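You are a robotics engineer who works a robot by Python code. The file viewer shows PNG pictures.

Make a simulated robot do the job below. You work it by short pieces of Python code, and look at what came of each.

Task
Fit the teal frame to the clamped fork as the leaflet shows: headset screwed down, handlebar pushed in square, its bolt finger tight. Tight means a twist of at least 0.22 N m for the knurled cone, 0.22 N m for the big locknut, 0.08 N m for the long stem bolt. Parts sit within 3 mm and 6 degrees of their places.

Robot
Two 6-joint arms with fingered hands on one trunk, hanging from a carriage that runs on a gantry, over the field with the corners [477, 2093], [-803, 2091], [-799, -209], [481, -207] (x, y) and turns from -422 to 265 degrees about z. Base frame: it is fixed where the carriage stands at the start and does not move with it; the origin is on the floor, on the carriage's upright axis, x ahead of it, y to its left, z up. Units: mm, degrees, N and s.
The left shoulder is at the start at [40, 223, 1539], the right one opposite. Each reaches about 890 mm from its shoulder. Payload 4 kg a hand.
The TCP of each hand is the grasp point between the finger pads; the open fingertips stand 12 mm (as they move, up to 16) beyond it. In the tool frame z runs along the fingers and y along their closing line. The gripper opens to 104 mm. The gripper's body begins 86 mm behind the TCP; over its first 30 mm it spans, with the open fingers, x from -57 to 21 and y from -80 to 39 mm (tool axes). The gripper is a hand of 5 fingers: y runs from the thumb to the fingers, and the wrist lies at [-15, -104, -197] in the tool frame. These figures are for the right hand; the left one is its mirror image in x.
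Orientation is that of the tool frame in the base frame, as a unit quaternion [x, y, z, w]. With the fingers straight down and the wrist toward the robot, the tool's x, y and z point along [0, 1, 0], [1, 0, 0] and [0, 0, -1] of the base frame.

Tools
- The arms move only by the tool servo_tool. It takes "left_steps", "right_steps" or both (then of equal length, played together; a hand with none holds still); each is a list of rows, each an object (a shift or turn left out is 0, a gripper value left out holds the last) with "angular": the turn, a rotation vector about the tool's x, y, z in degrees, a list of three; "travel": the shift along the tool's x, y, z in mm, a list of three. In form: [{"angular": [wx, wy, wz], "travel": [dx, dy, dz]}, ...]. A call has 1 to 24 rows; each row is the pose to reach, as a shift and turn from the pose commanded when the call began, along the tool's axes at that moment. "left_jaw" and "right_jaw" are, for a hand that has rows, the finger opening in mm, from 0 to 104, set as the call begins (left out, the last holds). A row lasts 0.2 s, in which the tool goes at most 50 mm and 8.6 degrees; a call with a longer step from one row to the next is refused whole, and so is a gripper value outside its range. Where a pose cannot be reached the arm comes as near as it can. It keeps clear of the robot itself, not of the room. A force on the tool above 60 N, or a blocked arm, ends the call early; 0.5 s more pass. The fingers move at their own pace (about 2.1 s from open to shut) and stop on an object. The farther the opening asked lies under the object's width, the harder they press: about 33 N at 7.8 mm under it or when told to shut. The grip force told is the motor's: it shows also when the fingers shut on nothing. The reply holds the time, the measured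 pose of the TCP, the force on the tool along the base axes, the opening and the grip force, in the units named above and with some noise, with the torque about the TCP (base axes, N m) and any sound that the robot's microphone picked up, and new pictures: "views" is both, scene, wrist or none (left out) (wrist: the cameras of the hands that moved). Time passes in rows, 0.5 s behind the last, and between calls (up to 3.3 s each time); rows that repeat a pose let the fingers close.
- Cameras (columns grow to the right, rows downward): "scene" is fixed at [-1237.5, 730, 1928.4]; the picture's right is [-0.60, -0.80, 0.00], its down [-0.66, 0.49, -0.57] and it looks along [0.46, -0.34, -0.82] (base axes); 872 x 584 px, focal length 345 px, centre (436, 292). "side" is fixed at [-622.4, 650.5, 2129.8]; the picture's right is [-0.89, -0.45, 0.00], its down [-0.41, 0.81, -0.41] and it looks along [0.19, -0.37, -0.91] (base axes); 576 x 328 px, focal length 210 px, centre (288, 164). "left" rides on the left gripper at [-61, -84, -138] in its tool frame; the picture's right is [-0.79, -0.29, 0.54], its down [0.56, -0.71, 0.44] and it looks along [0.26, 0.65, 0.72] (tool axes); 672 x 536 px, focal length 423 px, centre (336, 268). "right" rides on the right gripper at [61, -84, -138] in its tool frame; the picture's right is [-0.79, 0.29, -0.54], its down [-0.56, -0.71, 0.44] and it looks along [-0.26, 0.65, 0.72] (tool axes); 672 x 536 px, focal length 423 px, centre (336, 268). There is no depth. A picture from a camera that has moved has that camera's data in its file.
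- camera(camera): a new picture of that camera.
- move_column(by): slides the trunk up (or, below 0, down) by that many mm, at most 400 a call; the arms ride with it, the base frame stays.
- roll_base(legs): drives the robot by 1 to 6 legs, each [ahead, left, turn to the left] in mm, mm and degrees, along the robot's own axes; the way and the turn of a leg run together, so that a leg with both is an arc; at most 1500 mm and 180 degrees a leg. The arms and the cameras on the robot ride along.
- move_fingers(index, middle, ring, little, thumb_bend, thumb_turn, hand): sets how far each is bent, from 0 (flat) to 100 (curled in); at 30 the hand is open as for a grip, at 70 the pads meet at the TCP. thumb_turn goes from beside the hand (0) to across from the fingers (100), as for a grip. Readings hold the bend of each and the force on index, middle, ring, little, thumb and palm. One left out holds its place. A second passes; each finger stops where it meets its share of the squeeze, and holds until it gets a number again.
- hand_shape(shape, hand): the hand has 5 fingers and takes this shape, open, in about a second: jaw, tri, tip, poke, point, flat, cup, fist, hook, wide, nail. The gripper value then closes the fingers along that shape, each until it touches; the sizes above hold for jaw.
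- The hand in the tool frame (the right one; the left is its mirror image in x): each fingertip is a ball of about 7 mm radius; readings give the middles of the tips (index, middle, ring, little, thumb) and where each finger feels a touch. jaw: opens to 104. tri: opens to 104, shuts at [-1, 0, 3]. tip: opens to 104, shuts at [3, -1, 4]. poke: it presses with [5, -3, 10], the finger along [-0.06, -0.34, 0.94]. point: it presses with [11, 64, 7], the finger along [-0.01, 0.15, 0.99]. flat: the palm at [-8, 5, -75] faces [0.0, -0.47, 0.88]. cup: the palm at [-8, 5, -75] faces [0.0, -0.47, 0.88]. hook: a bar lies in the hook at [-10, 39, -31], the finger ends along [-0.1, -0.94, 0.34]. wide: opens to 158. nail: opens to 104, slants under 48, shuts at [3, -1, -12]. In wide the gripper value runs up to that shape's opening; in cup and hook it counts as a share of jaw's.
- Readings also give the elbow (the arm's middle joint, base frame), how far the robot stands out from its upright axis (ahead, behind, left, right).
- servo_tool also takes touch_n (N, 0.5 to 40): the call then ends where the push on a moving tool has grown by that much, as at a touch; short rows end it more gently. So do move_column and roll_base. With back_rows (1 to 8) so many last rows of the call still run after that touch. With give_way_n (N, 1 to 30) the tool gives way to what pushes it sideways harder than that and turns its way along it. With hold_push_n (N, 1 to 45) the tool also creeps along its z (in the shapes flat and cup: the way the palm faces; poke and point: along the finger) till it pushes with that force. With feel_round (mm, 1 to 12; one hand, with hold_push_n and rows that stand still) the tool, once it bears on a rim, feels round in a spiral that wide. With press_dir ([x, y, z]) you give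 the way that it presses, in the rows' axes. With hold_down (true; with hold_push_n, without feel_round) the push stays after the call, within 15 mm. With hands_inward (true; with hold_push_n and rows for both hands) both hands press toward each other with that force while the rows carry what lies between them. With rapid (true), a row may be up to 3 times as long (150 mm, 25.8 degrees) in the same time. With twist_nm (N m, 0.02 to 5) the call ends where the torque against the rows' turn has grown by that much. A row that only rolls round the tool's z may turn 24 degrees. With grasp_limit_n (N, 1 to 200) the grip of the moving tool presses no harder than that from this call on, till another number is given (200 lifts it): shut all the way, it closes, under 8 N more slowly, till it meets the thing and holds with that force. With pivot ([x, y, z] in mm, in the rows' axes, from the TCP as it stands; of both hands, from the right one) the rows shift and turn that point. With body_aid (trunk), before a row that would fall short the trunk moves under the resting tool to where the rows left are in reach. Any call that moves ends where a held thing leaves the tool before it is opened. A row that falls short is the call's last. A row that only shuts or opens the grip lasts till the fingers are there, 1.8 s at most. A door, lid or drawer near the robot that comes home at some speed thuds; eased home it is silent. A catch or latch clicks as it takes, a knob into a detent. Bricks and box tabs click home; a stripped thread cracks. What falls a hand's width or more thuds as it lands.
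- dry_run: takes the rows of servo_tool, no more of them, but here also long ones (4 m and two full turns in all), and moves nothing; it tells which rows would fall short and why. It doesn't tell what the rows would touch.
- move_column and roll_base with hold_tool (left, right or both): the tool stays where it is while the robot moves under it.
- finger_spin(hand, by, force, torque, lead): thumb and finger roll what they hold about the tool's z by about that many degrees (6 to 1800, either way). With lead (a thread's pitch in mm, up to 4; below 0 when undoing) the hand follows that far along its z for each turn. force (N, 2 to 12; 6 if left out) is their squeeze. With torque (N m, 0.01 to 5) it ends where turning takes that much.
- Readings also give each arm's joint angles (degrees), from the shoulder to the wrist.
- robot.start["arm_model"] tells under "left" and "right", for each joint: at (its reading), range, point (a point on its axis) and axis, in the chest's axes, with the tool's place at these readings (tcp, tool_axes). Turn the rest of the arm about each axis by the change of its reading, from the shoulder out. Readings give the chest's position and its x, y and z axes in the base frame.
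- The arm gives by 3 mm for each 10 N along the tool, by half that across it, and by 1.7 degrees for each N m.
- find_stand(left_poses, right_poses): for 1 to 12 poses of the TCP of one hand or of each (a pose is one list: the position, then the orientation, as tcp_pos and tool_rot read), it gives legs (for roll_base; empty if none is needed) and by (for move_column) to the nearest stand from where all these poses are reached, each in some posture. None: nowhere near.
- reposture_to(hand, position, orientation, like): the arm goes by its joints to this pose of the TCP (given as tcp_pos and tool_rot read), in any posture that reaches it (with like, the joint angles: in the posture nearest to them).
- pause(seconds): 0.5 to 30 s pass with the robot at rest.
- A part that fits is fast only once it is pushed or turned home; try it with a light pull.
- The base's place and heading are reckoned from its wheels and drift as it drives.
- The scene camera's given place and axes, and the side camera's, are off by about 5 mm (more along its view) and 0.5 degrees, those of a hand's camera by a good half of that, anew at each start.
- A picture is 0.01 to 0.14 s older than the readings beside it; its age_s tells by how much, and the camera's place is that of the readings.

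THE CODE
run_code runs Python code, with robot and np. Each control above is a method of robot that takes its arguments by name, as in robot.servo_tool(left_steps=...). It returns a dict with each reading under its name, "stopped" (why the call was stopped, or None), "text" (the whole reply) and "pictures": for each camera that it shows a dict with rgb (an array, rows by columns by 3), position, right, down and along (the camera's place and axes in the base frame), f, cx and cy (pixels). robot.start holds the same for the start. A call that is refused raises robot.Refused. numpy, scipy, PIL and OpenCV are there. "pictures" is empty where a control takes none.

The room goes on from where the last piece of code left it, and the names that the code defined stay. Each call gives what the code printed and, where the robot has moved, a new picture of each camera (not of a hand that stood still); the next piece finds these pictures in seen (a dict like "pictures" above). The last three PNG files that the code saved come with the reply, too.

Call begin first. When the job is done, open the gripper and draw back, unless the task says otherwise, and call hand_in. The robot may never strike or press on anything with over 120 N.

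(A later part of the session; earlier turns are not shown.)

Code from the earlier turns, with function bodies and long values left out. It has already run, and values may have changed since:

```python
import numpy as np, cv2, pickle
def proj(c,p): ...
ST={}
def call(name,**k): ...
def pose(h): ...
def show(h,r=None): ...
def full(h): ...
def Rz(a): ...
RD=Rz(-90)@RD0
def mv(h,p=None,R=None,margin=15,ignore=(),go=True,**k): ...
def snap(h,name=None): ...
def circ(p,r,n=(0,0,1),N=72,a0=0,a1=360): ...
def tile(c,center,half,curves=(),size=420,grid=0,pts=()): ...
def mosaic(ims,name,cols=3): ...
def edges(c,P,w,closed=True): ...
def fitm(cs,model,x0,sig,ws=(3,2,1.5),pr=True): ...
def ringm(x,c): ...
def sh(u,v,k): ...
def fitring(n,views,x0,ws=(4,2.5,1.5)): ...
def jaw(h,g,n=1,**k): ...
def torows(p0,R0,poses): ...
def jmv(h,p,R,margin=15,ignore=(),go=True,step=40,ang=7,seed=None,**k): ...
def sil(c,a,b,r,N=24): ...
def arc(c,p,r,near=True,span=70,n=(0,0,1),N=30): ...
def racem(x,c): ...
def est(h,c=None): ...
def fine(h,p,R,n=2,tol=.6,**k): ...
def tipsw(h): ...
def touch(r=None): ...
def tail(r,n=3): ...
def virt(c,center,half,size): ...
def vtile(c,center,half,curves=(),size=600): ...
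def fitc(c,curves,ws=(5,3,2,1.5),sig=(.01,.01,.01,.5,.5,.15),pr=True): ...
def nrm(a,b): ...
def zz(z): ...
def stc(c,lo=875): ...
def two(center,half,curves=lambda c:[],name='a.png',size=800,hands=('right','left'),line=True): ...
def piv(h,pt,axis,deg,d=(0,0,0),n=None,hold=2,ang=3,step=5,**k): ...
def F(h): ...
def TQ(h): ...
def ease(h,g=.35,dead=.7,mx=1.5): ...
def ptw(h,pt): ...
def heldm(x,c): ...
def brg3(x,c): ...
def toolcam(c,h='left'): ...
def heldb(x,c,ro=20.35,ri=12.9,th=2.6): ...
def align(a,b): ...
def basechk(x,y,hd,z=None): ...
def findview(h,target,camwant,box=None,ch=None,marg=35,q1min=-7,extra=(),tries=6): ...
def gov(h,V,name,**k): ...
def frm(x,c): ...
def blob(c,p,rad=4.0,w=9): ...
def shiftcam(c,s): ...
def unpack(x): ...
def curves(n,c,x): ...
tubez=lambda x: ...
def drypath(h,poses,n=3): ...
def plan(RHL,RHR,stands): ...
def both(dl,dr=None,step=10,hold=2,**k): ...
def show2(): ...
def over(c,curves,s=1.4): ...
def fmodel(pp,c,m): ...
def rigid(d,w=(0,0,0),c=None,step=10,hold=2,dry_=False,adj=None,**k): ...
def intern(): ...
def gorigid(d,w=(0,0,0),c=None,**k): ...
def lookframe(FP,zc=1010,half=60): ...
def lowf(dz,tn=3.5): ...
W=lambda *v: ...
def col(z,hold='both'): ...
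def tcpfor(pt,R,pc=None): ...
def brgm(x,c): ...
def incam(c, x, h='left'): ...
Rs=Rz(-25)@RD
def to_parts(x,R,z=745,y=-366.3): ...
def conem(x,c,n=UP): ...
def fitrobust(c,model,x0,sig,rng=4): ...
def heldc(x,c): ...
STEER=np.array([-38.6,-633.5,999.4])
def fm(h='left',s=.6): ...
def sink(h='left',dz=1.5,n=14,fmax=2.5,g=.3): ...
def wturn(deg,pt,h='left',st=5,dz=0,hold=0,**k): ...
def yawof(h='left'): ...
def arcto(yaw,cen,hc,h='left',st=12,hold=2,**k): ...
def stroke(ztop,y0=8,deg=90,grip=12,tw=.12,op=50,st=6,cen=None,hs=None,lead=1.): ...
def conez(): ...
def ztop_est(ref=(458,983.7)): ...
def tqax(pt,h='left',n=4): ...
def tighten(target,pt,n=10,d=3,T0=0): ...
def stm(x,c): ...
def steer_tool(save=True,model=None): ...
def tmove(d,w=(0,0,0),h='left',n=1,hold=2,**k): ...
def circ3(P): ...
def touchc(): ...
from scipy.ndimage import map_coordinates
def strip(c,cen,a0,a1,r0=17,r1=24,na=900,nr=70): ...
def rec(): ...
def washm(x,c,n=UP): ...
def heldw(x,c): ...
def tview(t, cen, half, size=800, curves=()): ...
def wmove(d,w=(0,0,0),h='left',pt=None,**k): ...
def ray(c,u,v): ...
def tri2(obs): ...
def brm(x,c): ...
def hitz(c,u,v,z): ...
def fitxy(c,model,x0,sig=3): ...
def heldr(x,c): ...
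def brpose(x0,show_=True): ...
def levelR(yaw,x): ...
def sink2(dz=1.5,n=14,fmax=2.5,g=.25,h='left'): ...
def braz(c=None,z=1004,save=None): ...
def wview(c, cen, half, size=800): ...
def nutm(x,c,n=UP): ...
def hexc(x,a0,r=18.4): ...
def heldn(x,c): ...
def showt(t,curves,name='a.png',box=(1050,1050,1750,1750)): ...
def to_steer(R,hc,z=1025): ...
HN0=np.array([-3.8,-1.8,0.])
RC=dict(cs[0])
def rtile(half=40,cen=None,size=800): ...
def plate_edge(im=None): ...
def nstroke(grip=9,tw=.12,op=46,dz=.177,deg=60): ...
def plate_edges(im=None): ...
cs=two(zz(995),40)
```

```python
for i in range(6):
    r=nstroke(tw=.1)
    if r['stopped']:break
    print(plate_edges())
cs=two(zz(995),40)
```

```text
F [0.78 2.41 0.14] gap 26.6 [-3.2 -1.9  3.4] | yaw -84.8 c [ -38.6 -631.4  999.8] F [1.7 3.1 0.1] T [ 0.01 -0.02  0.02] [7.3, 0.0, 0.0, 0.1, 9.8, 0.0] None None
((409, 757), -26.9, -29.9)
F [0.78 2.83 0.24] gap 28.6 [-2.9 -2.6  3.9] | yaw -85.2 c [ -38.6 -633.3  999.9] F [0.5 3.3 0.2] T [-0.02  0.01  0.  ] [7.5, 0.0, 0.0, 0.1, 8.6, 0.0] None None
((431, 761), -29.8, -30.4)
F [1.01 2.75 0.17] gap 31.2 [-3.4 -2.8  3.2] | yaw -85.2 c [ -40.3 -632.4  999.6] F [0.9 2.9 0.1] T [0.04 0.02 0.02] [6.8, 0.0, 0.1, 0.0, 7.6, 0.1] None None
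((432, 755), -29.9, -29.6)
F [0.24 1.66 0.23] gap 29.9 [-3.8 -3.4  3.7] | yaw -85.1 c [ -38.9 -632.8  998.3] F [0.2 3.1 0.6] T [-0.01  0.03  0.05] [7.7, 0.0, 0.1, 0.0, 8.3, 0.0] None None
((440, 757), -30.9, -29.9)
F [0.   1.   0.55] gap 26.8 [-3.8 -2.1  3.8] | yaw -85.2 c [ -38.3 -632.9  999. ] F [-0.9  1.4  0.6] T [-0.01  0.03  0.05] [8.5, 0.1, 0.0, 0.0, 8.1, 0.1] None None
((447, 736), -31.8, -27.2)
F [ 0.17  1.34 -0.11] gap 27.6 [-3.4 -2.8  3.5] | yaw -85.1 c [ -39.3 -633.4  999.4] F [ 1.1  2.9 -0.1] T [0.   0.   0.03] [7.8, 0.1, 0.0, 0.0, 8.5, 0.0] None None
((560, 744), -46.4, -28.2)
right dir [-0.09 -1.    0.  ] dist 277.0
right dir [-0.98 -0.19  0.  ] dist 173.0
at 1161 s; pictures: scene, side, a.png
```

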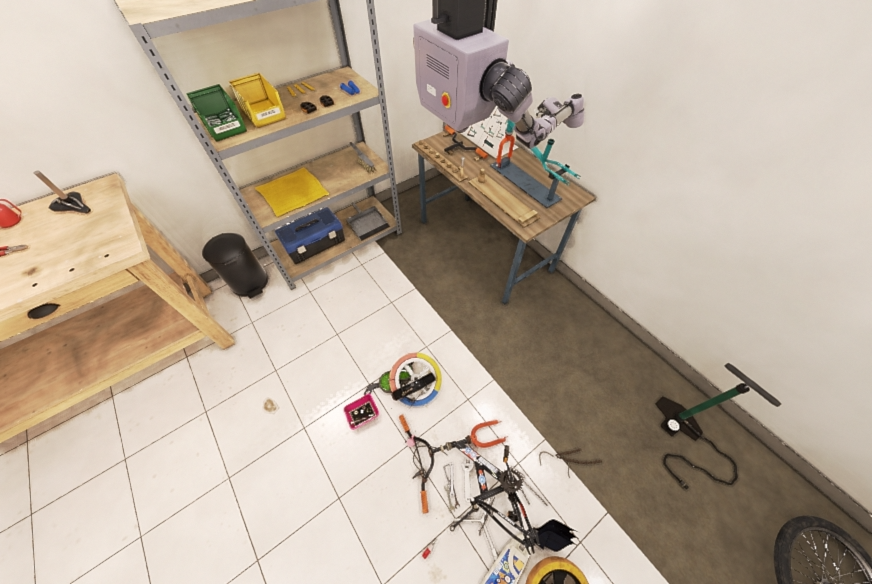

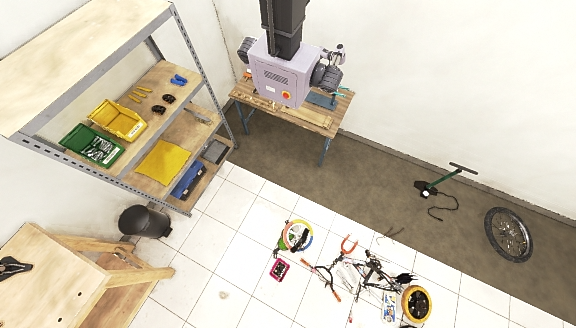

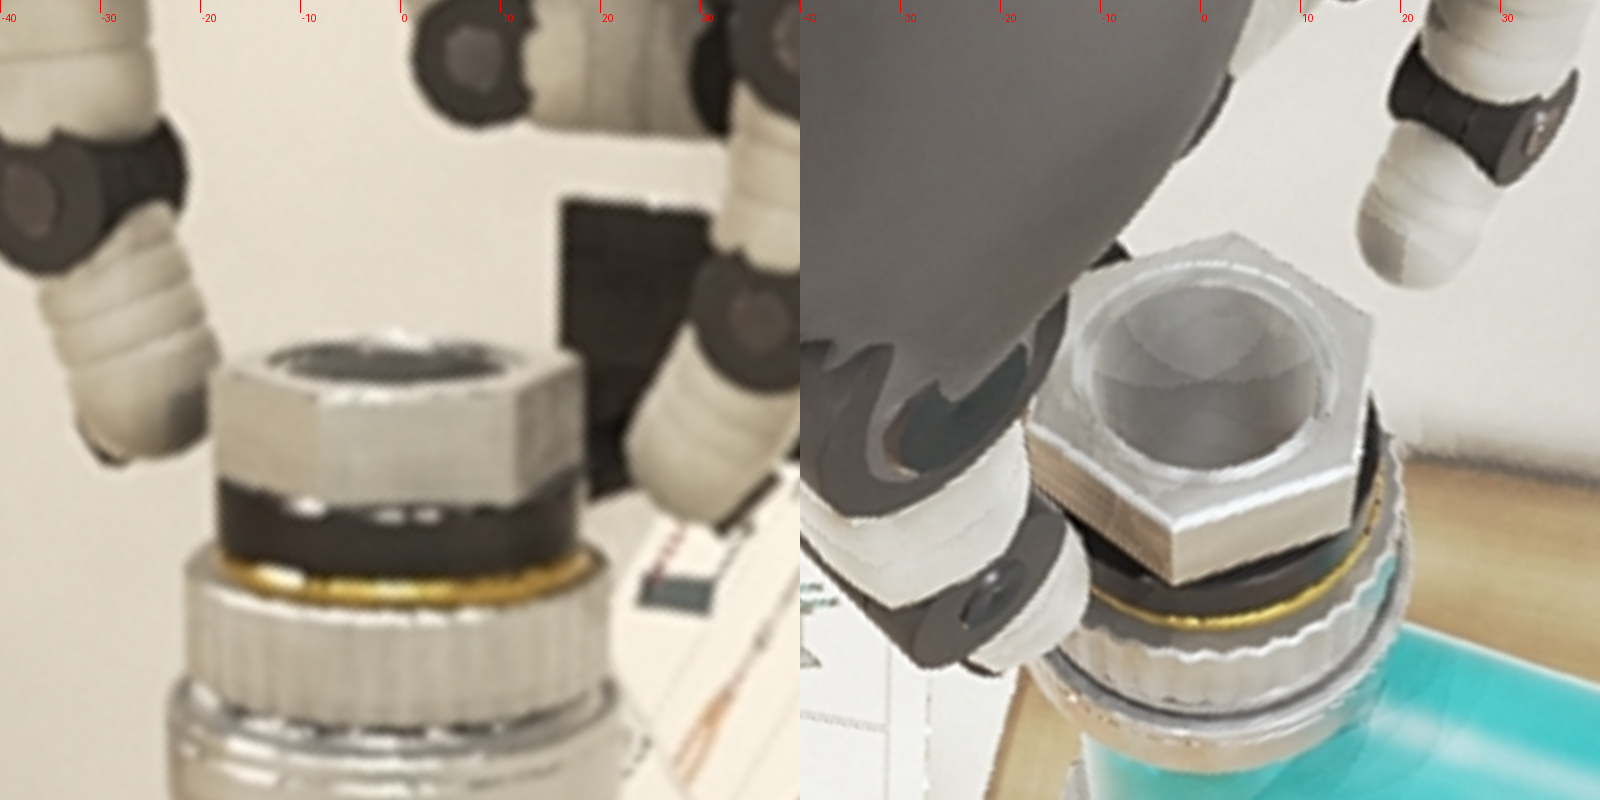

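```python
wmove([0,0,45],n=6)
def brmodel(x,c,cen=None):
    cen=STEER if cen is None else cen
    a=np.radians(x[0]);u=np.array([np.cos(a),np.sin(a),0]);v=np.array([-u[1],u[0],0]);o=np.r_[cen[0]+x[1],cen[1]+x[2],0];zb=981.3+x[3];zt=zb+26.5
    P=lambda r,s,z:o+u*r+v*s+[0,0,z];L=lambda A,B,n=14:np.array([A+(B-A)*t for t in np.linspace(.05,.95,n)])
    return [L(P(51.5,-19.5,zb),P(51.5,-19.5,zt)),L(P(51.5,19.5,zb),P(51.5,19.5,zt)),L(P(51.5,-19.5,zt),P(51.5,19.5,zt)),L(P(55.3,-19.5,zt),P(55.3,19.5,zt)),L(P(19,-7.6,zb+3.5),P(51,-7.6,zb+3.5)),L(P(19,7.6,zb+3.5),P(51,7.6,zb+3.5))]
cs=two(zz(995),70,lambda c:brmodel([-48,0,0,0],c))
```

```text
right dir [-0.09 -1.    0.  ] dist 278.0
right dir [-0.98 -0.18  0.  ] dist 213.0
at 1163 s; pictures: scene, left, side, a.png
```

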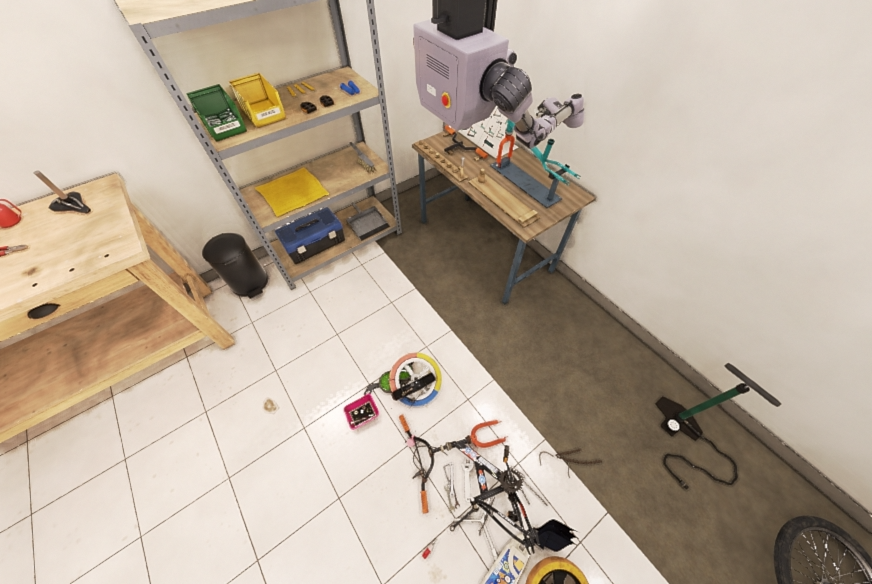

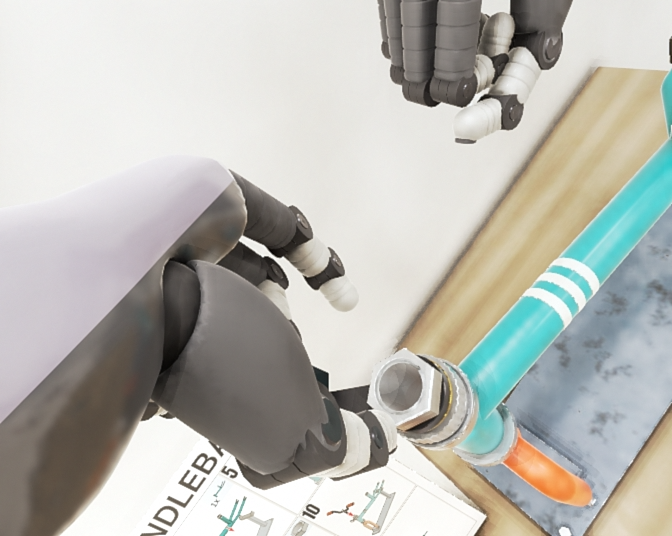

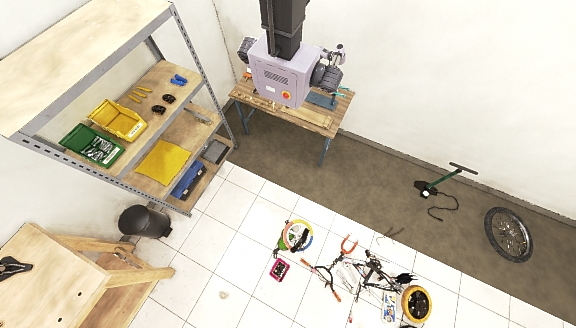

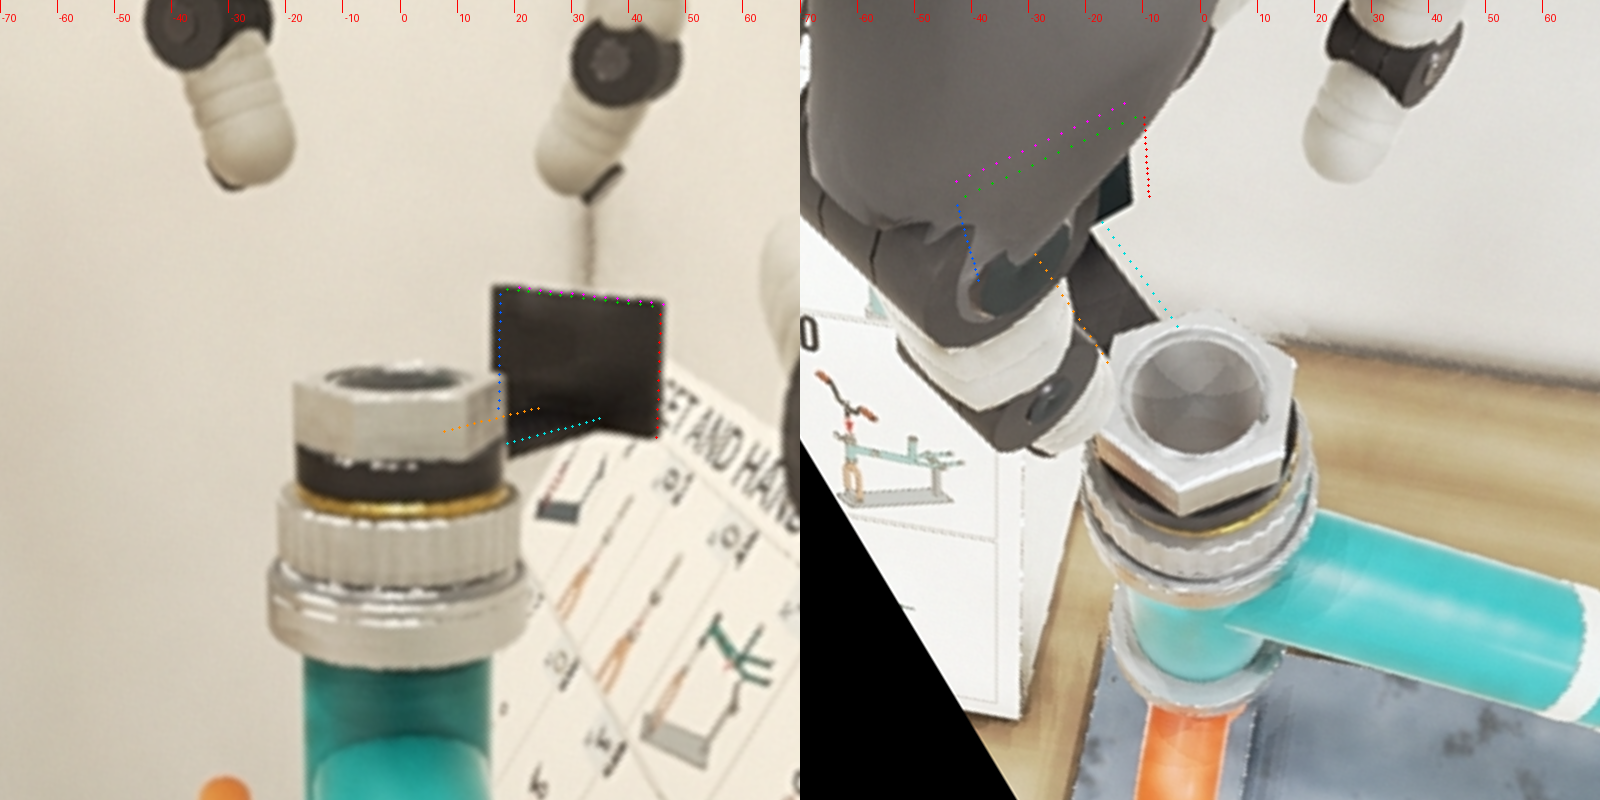

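```python
jaw('left',78,2);full('left');IT=np.array(ST['left_fingertips'][0]);print(IT)
def pushpose(a,off=14.6,z=983.3,r=38,yawmax=-3):
    u=np.array([np.cos(np.radians(a)),np.sin(np.radians(a)),0]);v=np.array([-u[1],u[0],0]);R=Rz(min(a,yawmax))@RD
    return zz(z)+u*r-v*off-R@IT,R
p,R=pushpose(-46,21,1025)
mv('left',p,R,ignore=('refl','fork','head'))
p,R=pushpose(-46,21,1005);fine('left',p,R)
print(tipsw('left'))
cs=two(zz(995),70,lambda c:brmodel([-46,0,0,0],c))
```

```text
left p [ -37.4 -636.2 1042.8] F [-0.6 -0.5  0.1] T [-0.01  0.03  0.02] gap 77.1 grip 0.0 ff [0.1, 0.1, 0.1, 0.1, 0.1, 0.0] stop None
  axes x [ 0.91 -0.42  0.  ] y [-0.42 -0.91  0.  ] z [-0. -0. -1.] q [20.5, -7.2, 0.0, 110.3, 7.8, -96.6, -21.3] elbow [-46.0, -287.2, 1076.7]
  tips [[-9.6, 45.6, 3.9], [9.4, -4.2, -47.2], [25.9, -6.7, -54.6], [41.8, -9.6, -61.7], [-0.2, -46.8, 3.4]] bend [41.0, 93.0, 95.0, 96.0, 40.0, 99.0]
[-9.6 45.6  3.9]
mv left [  12. -651. 1029.] q [ 24.   9.   0. 103.  35. -97. -34.] ikerr 0.0 {'fork': (35, 0), 'refl': (12, 4)} 
fine err [-0.41  0.49  1.63] [ 0.05  0.18 -0.1 ]
[[ -26.75 -675.37 1006.73]
 [  22.46 -654.52 1057.68]
 [  35.72 -664.68 1065.05]
 [  48.84 -674.13 1072.13]
 [  46.41 -618.14 1006.98]]
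right dir [-0.09 -1.    0.  ] dist 278.0
right dir [-0.78  0.62  0.  ] dist 189.0
at 1166 s; pictures: scene, left, side, a.png
```

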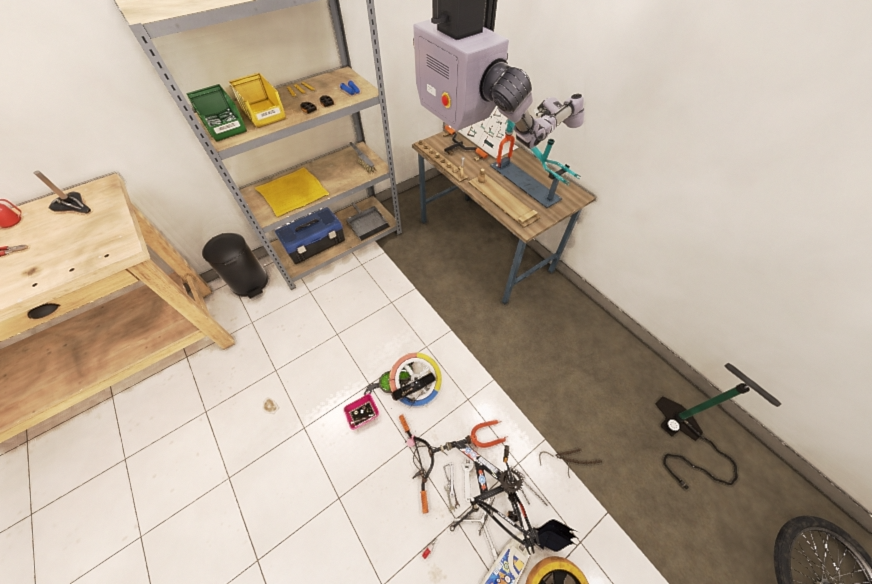

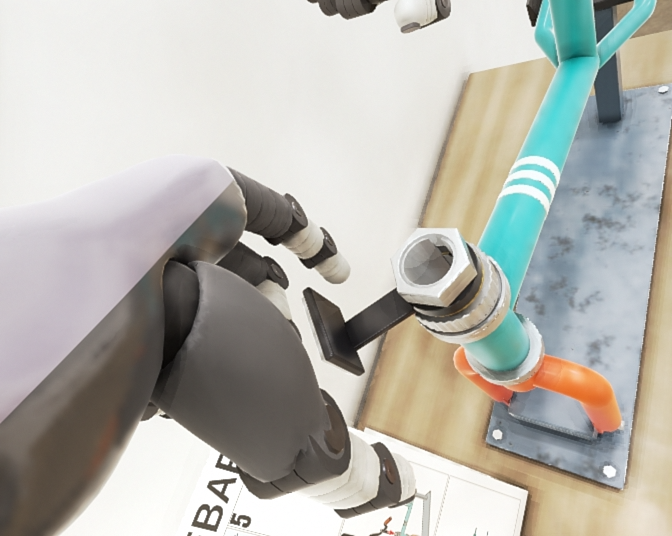

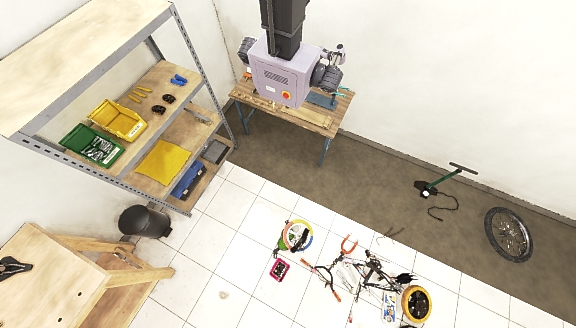

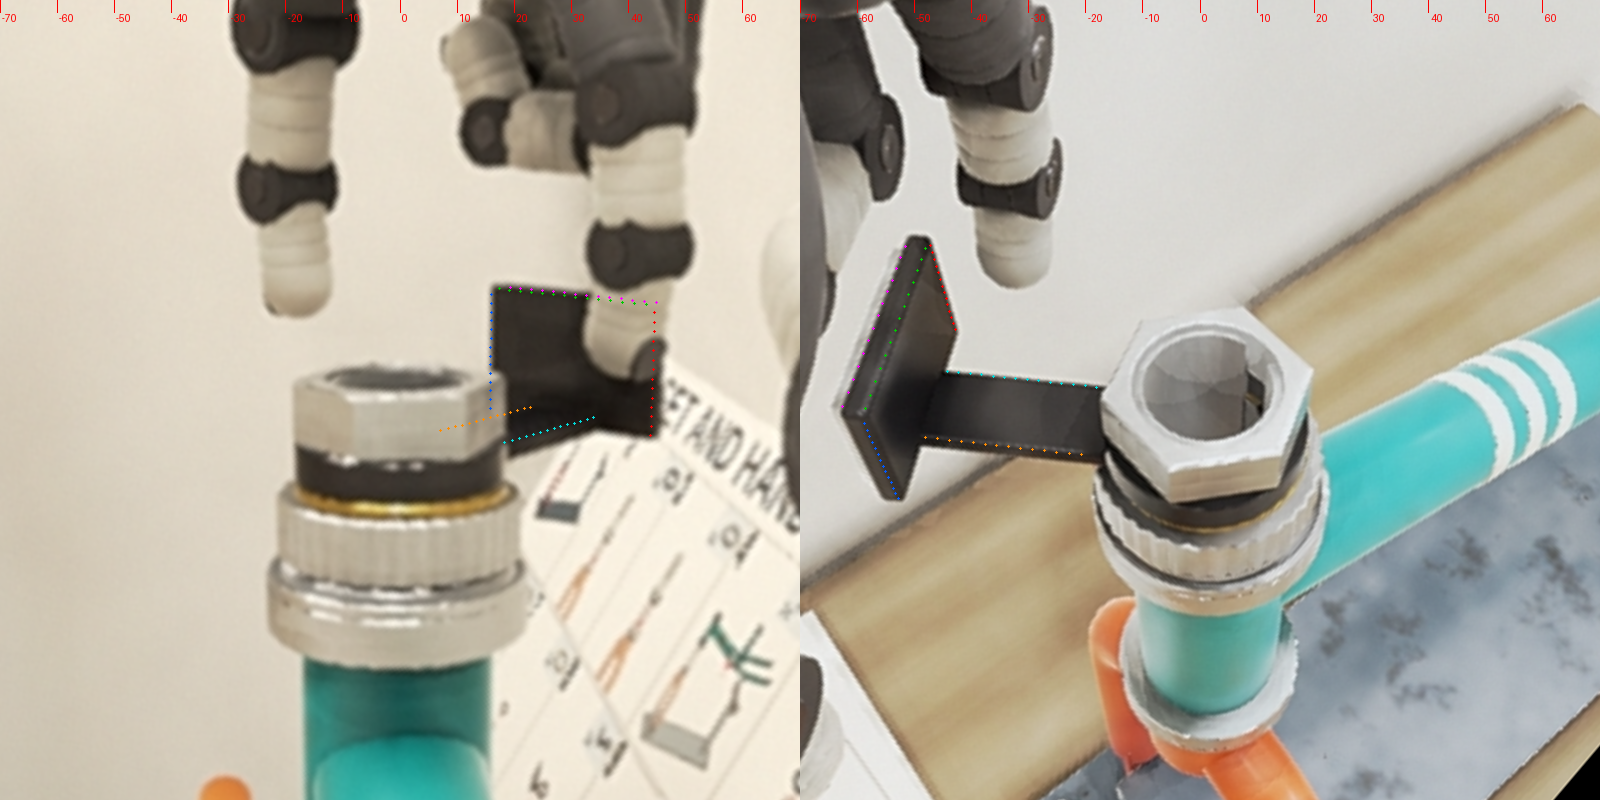

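```python
r=wmove([0,0,-22.5],n=10,touch_n=2.5);show('left')
def pusharc(a0,a1,off0=21,st=3,tn=5,**k):
    p,R=pose('left');n=int(np.ceil(abs(a1-a0)/st));P0,_=pushpose(a0,off0,**k);err=(p-P0)*[0,0,1]
    poses=[pushpose(a0+(a1-a0)*i/n,**k) for i in range(0,n+1)];poses=[(a+err,b) for a,b in poses]
    rows=torows(p,R,poses+[poses[-1]]);t=robot.dry_run(left_steps=rows)['text']
    if 'short' in t:print(t);return
    r=call('servo_tool',left_steps=rows,touch_n=tn);print(r['stopped'],F('left'),ST['left_finger forces'],tipsw('left')[0]);return r
if not r['stopped']:
    r=pusharc(-46,-5)
cs=two(zz(995),70,lambda c:brmodel([-5,0,0,0],c))
```

```text
STOP stopped in row 12 (left hand): the force on the tool changed by as much as was asked; the commanded pose now l
left p [  10.  -649.8  987.5] F [-0.3  0.3 -0.1] T [-0.06  0.03  0.01] gap 77.1 grip 0.0 ff [0.0, 0.9, 0.1, 0.0, 0.0, 0.0] stop stopped in row 12 (left hand): the force on the tool changed by as much as was asked; the commanded pose now lies on the row's line, as far along as the tool got
right dir [-0.09 -1.    0.  ] dist 277.0
right dir [-0.77  0.64  0.  ] dist 171.0
at 1169 s; pictures: scene, left, side, a.png
```

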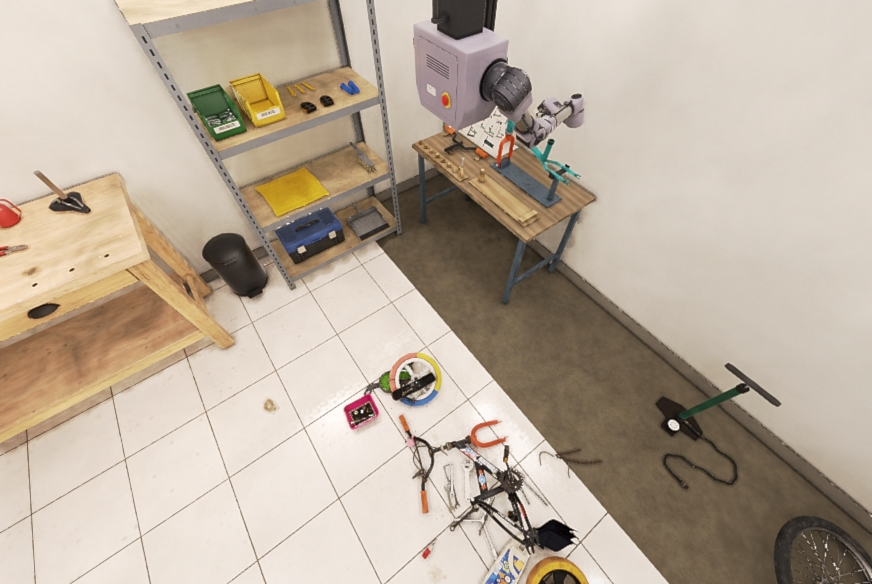

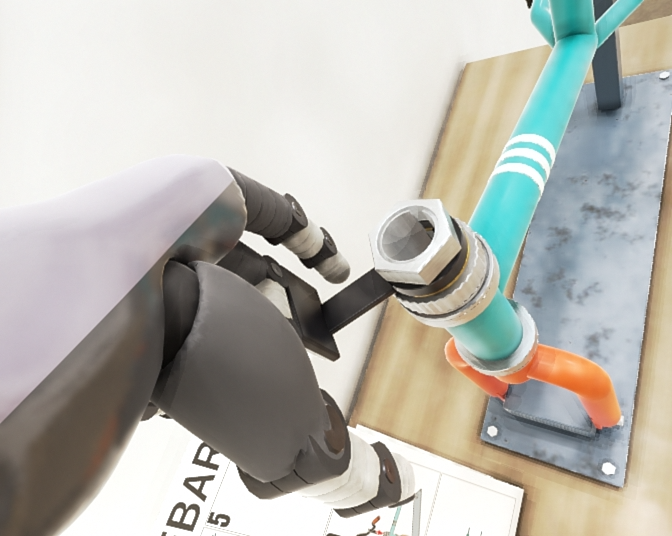

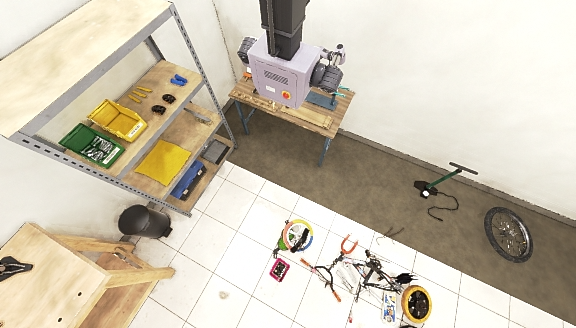

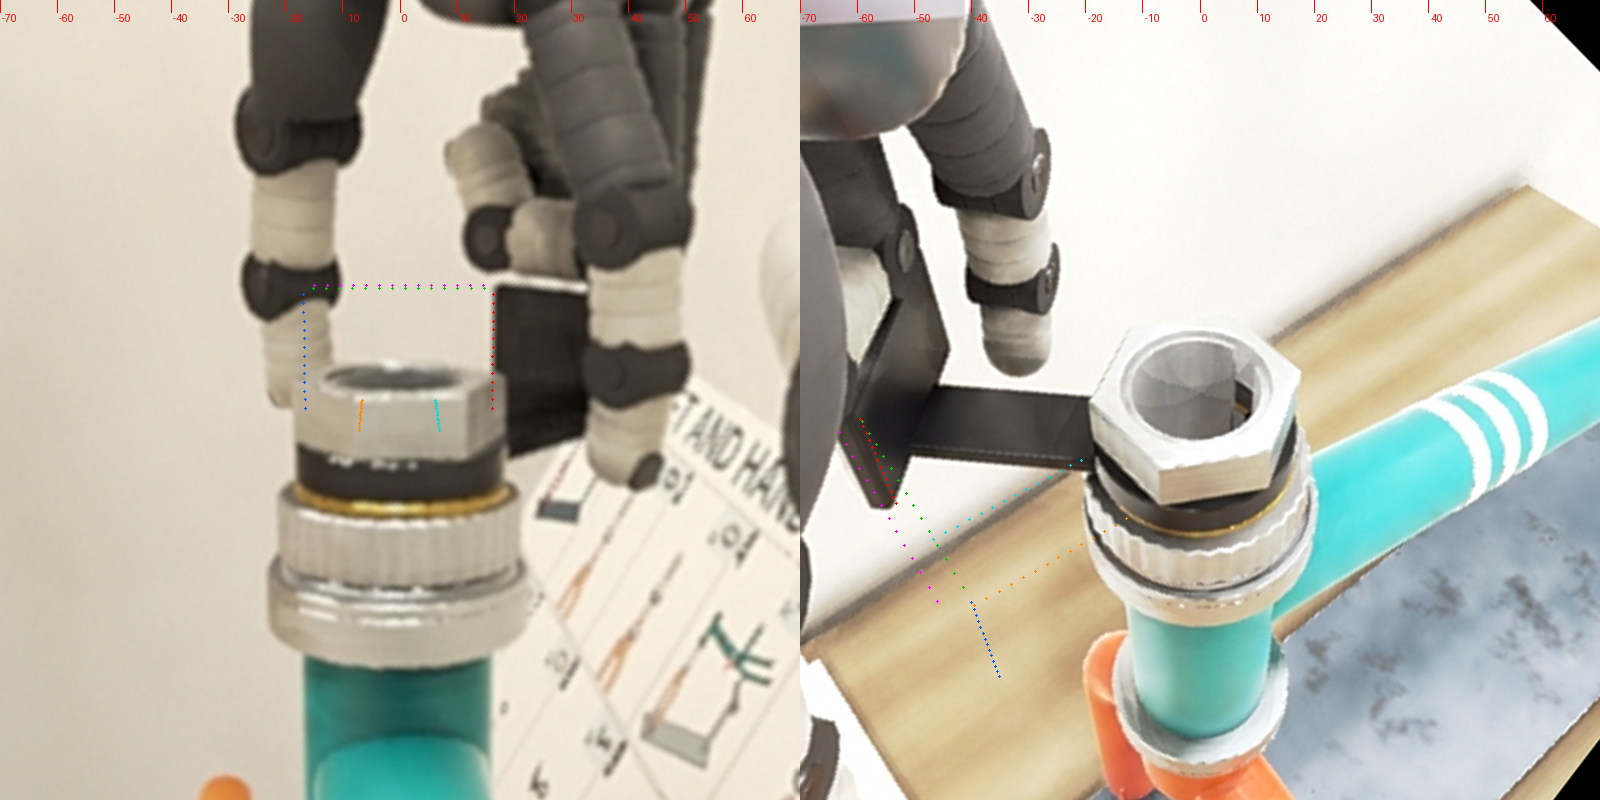

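```python
wmove([0,0,1])
call('move_fingers',middle=100,ring=100,little=100,hand='left');full('left')
r=pusharc(-46,-5)
cs=two(zz(995),70,lambda c:brmodel([-5,0,0,0],c))
```

```text
left p [  11.1 -651.3  989.1] F [-0.2  0.8  0. ] T [ 0.    0.01 -0.02] gap 77.2 grip 0.0 ff [0.0, 0.0, 0.0, 0.1, 0.0, 0.1] stop None
  axes x [ 0.69 -0.72 -0.  ] y [-0.72 -0.69  0.  ] z [-0. -0. -1.] q [21.7, 8.5, 0.0, 98.5, 34.3, -91.7, -37.3] elbow [44.7, -289.5, 1077.7]
  tips [[-9.6, 45.6, 3.9], [10.0, -5.9, -56.3], [26.4, -8.5, -61.9], [41.9, -11.0, -67.5], [-0.2, -46.8, 3.4]] bend [41.0, 99.0, 100.0, 100.0, 40.0, 99.0]
None [-0.2 -0.4  0.5] [0.0, 0.0, 0.1, 0.0, 0.1, 0.0] [  -1.91 -650.93  983.85]
right dir [-0.09 -1.    0.  ] dist 277.0
right dir [-1.   -0.01  0.  ] dist 175.0
at 1175 s; pictures: scene, left, side, a.png
```

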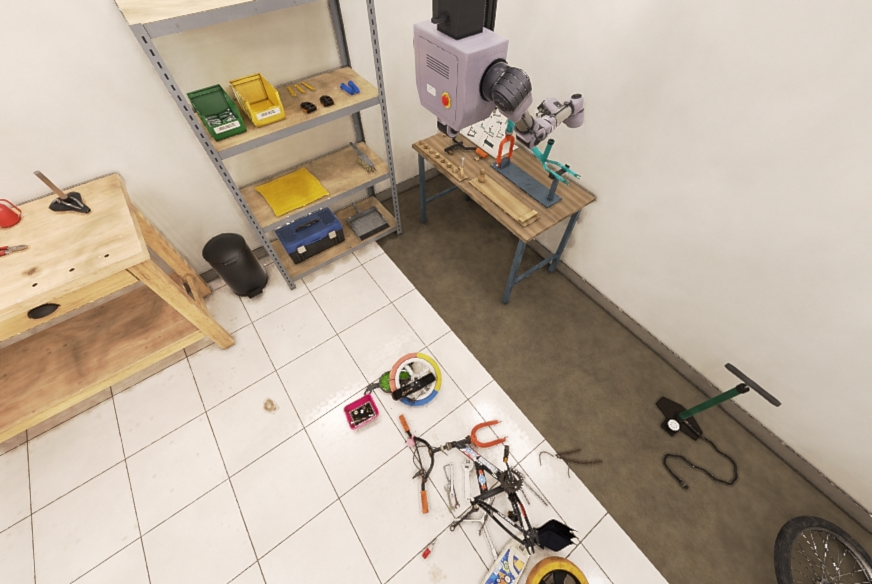

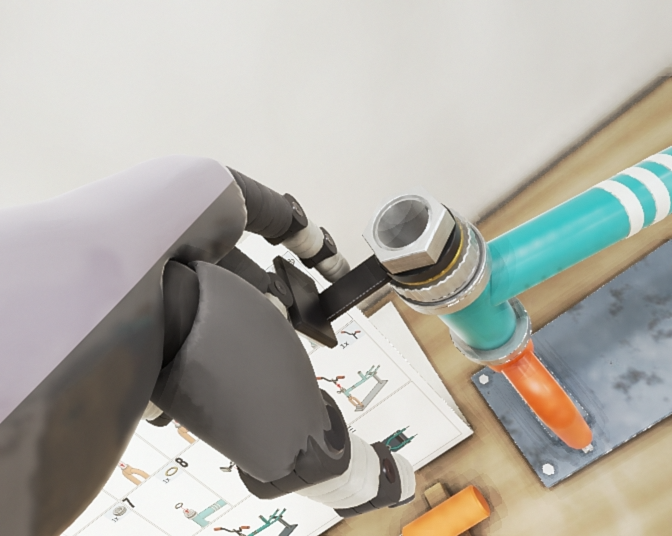

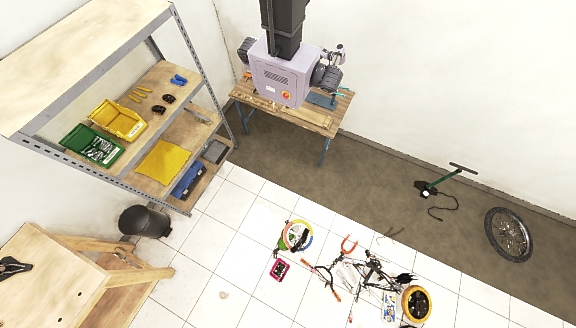

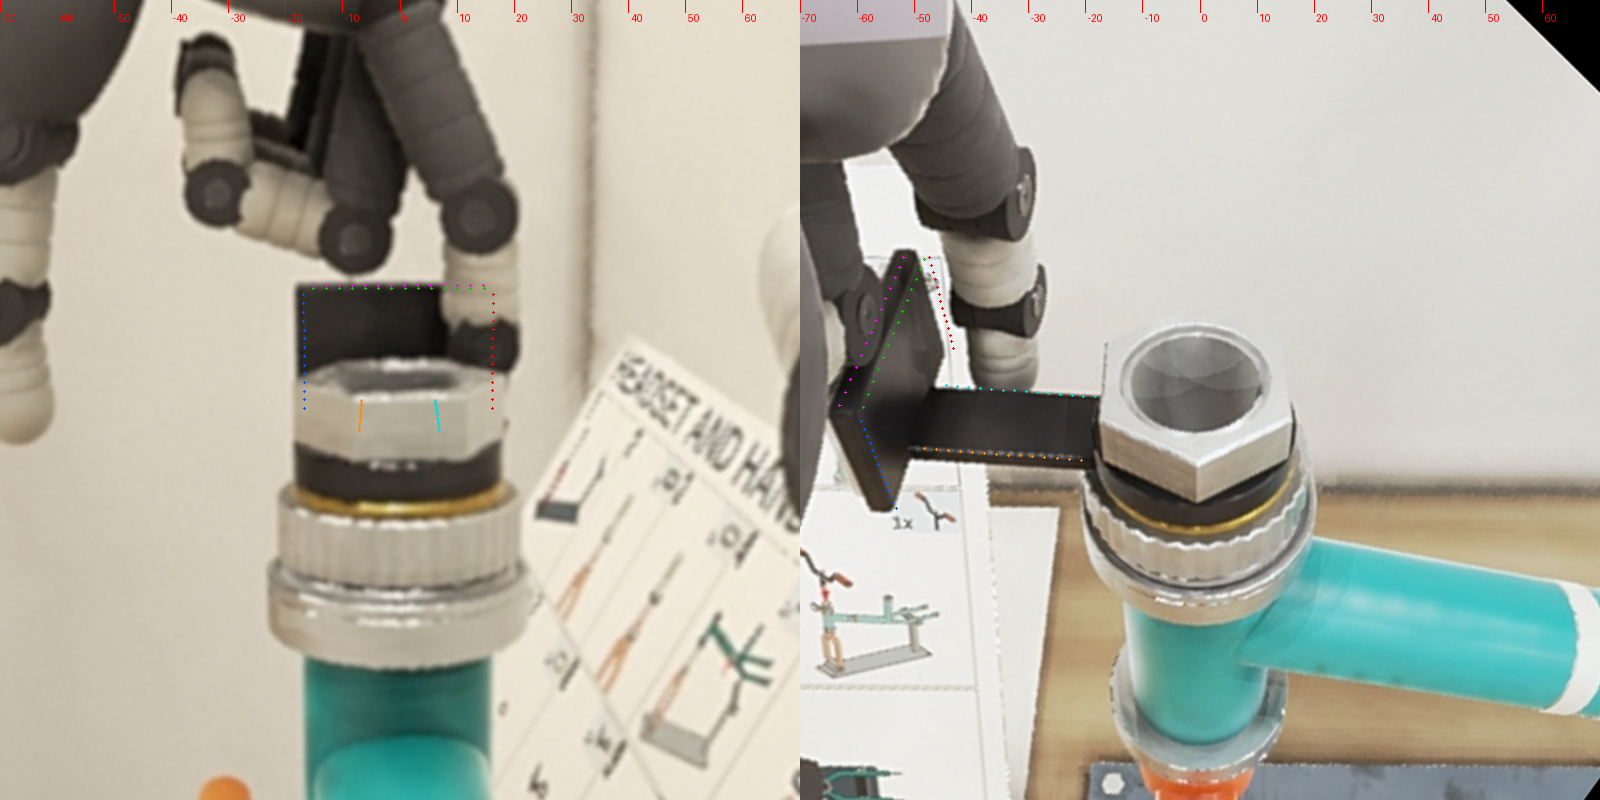

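```python
r=pusharc(-5,29,off0=14.6)
wmove([2,-3,0]);wmove([0,0,50],n=8,touch_n=3)
call('hand_shape',shape='tip',hand='left');jaw('left',46,2)
mv('left',zz(1040)-Rs@HN0,Rs,ignore=('refl','fork','head'))
def brfit(a0,save='a.png'):
    c=dict(RC);c['rgb']=snap('right')['rgb'];c.pop('_g',None)
    x=fitm([c],lambda x,c:brmodel([x[0],0,0,0],c)[:2],np.array([a0],float),[10],(10,6,3,2),pr=False)
    if save:vtile(c,zz(995),70,brmodel([x[0],0,0,0],c)[:3],800).save(save)
    return x[0]
print(brfit(30))
```

```text
None [-0.6 -0.7 -0.3] [0.1, 0.0, 0.0, 0.0, 0.0, 0.1] [   2.79 -627.37  985.66]
mv left [ -36. -637. 1040.] q [ 20.  -7.   0. 110.   8. -96. -21.] ikerr 0.0 {'fork': (26, 0), 'head': (44, 0), 'refl': (18, 0)} 
31.455701305254202
at 1185 s; pictures: scene, left, side, a.png
```

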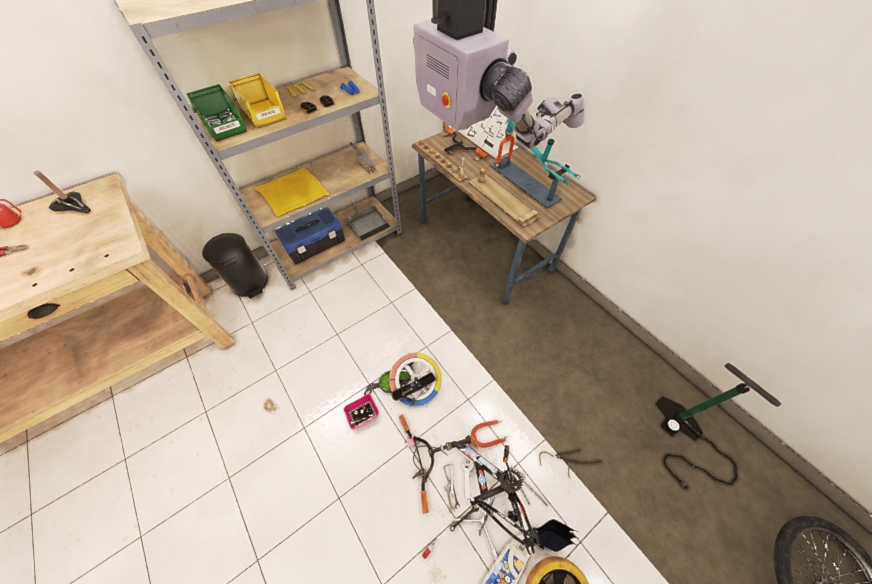

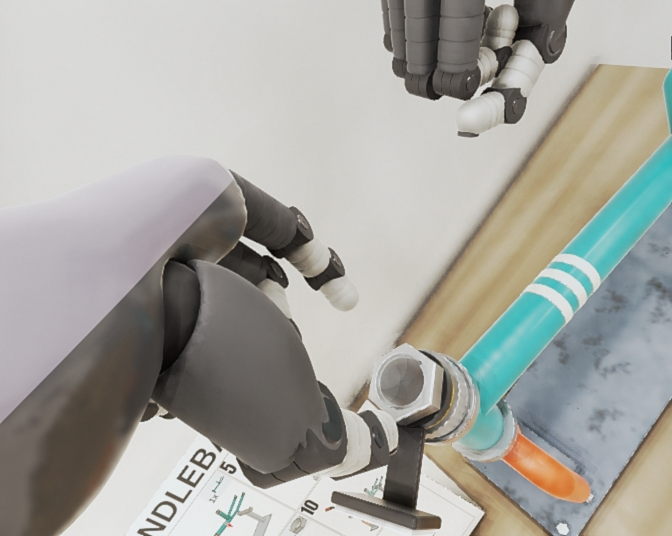

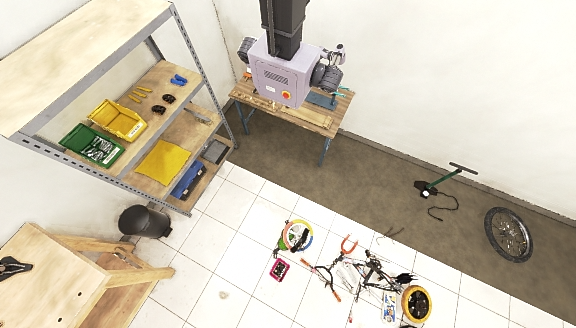

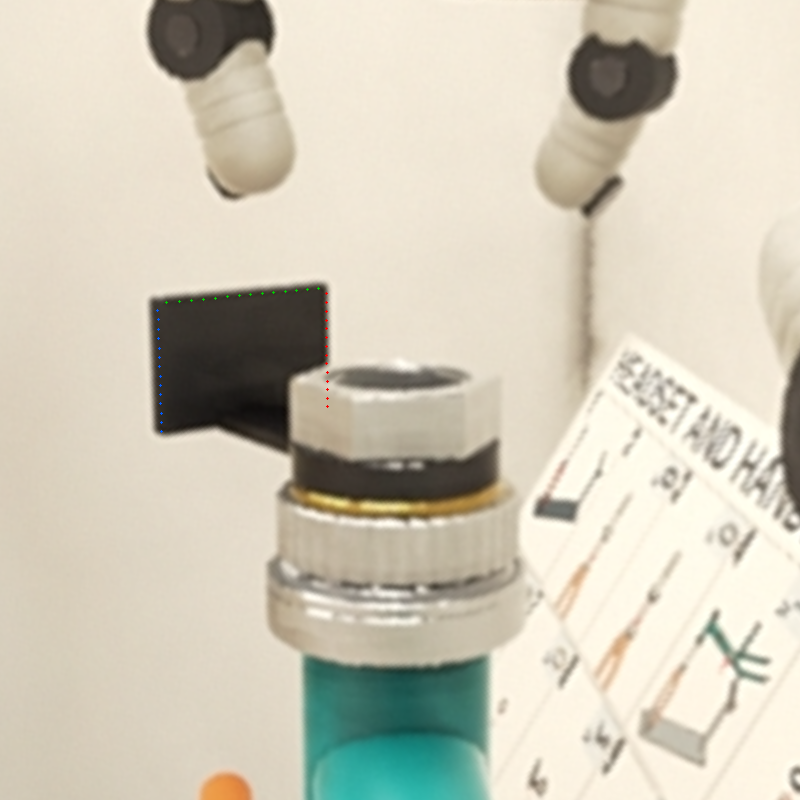

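```python
mv('left',zz(1012)-Rs@HN0,Rs,ignore=('refl','fork','head'),step=10)
fine('left',zz(1000.5)-Rs@HN0,Rs)
az=31.5
def plate_az(a0):
    c=dict(RC);c['rgb']=snap('right')['rgb'];c.pop('_g',None);g=c['rgb'].astype(float).mean(2);best=[]
    for a in np.arange(a0-70,a0+8,.25):
        ar=np.radians(a);u=np.array([np.cos(ar),np.sin(ar),0]);v=np.array([-u[1],u[0],0]);o=zz(0)
        def smp(ss):
            P=np.array([o+u*53+v*s+[0,0,z] for s in ss for z in(1003,1004.5,1006)]);uv=np.array(proj(c,P));uv=uv if uv.shape[-1]==2 else uv.T
            return np.abs(map_coordinates(g,[uv[:,1],uv[:,0]],order=1)-35).clip(0,60).mean()
        best.append((smp(np.linspace(-19,19,20))-.3*smp([-22,-21.5,21.5,22]),a))
    return min(best)[1]
print(plate_az(az))
for i in range(4):
    r=nstroke(tw=.1,grip=10)
    if r['stopped']:break
    az=plate_az(az);print('az',az)
cs=two(zz(995),70)
```

```text
mv left [ -36. -637. 1012.] q [ 18.  -6.   0. 108.   8. -92. -22.] ikerr 0.0 {'fork': (13, 4), 'head': (24, 4), 'refl': (19, 4)} 
fine err [ 0.32 -0.55  0.13] [-0.36 -0.34  0.06]
31.0
F [0.37 1.49 0.31] gap 25.8 [-3.6 -2.6  3.7] | yaw -85.1 c [ -37.6 -633.1  999.7] F [-0.7  1.5  0.1] T [-0.03  0.09  0.1 ] [9.7, 0.0, 0.0, 0.0, 9.6, 0.0] None None
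az 26.5
F [-0.2   1.27  0.04] gap 28.0 [-3.  -3.4  3.6] | yaw -84.2 c [ -37.9 -633.3 1001.3] F [1.2 1.2 0.4] T [0.02 0.04 0.1 ] [8.9, 0.0, 0.0, 0.0, 9.3, 0.0] stopped in row 10 (left hand): the torque grew by the amount asked; the commanded pose is now the measured one None
right dir [-0.09 -1.    0.  ] dist 276.0
right dir [-0.65  0.76  0.  ] dist 175.0
at 1201 s; pictures: scene, left, side, a.png
```

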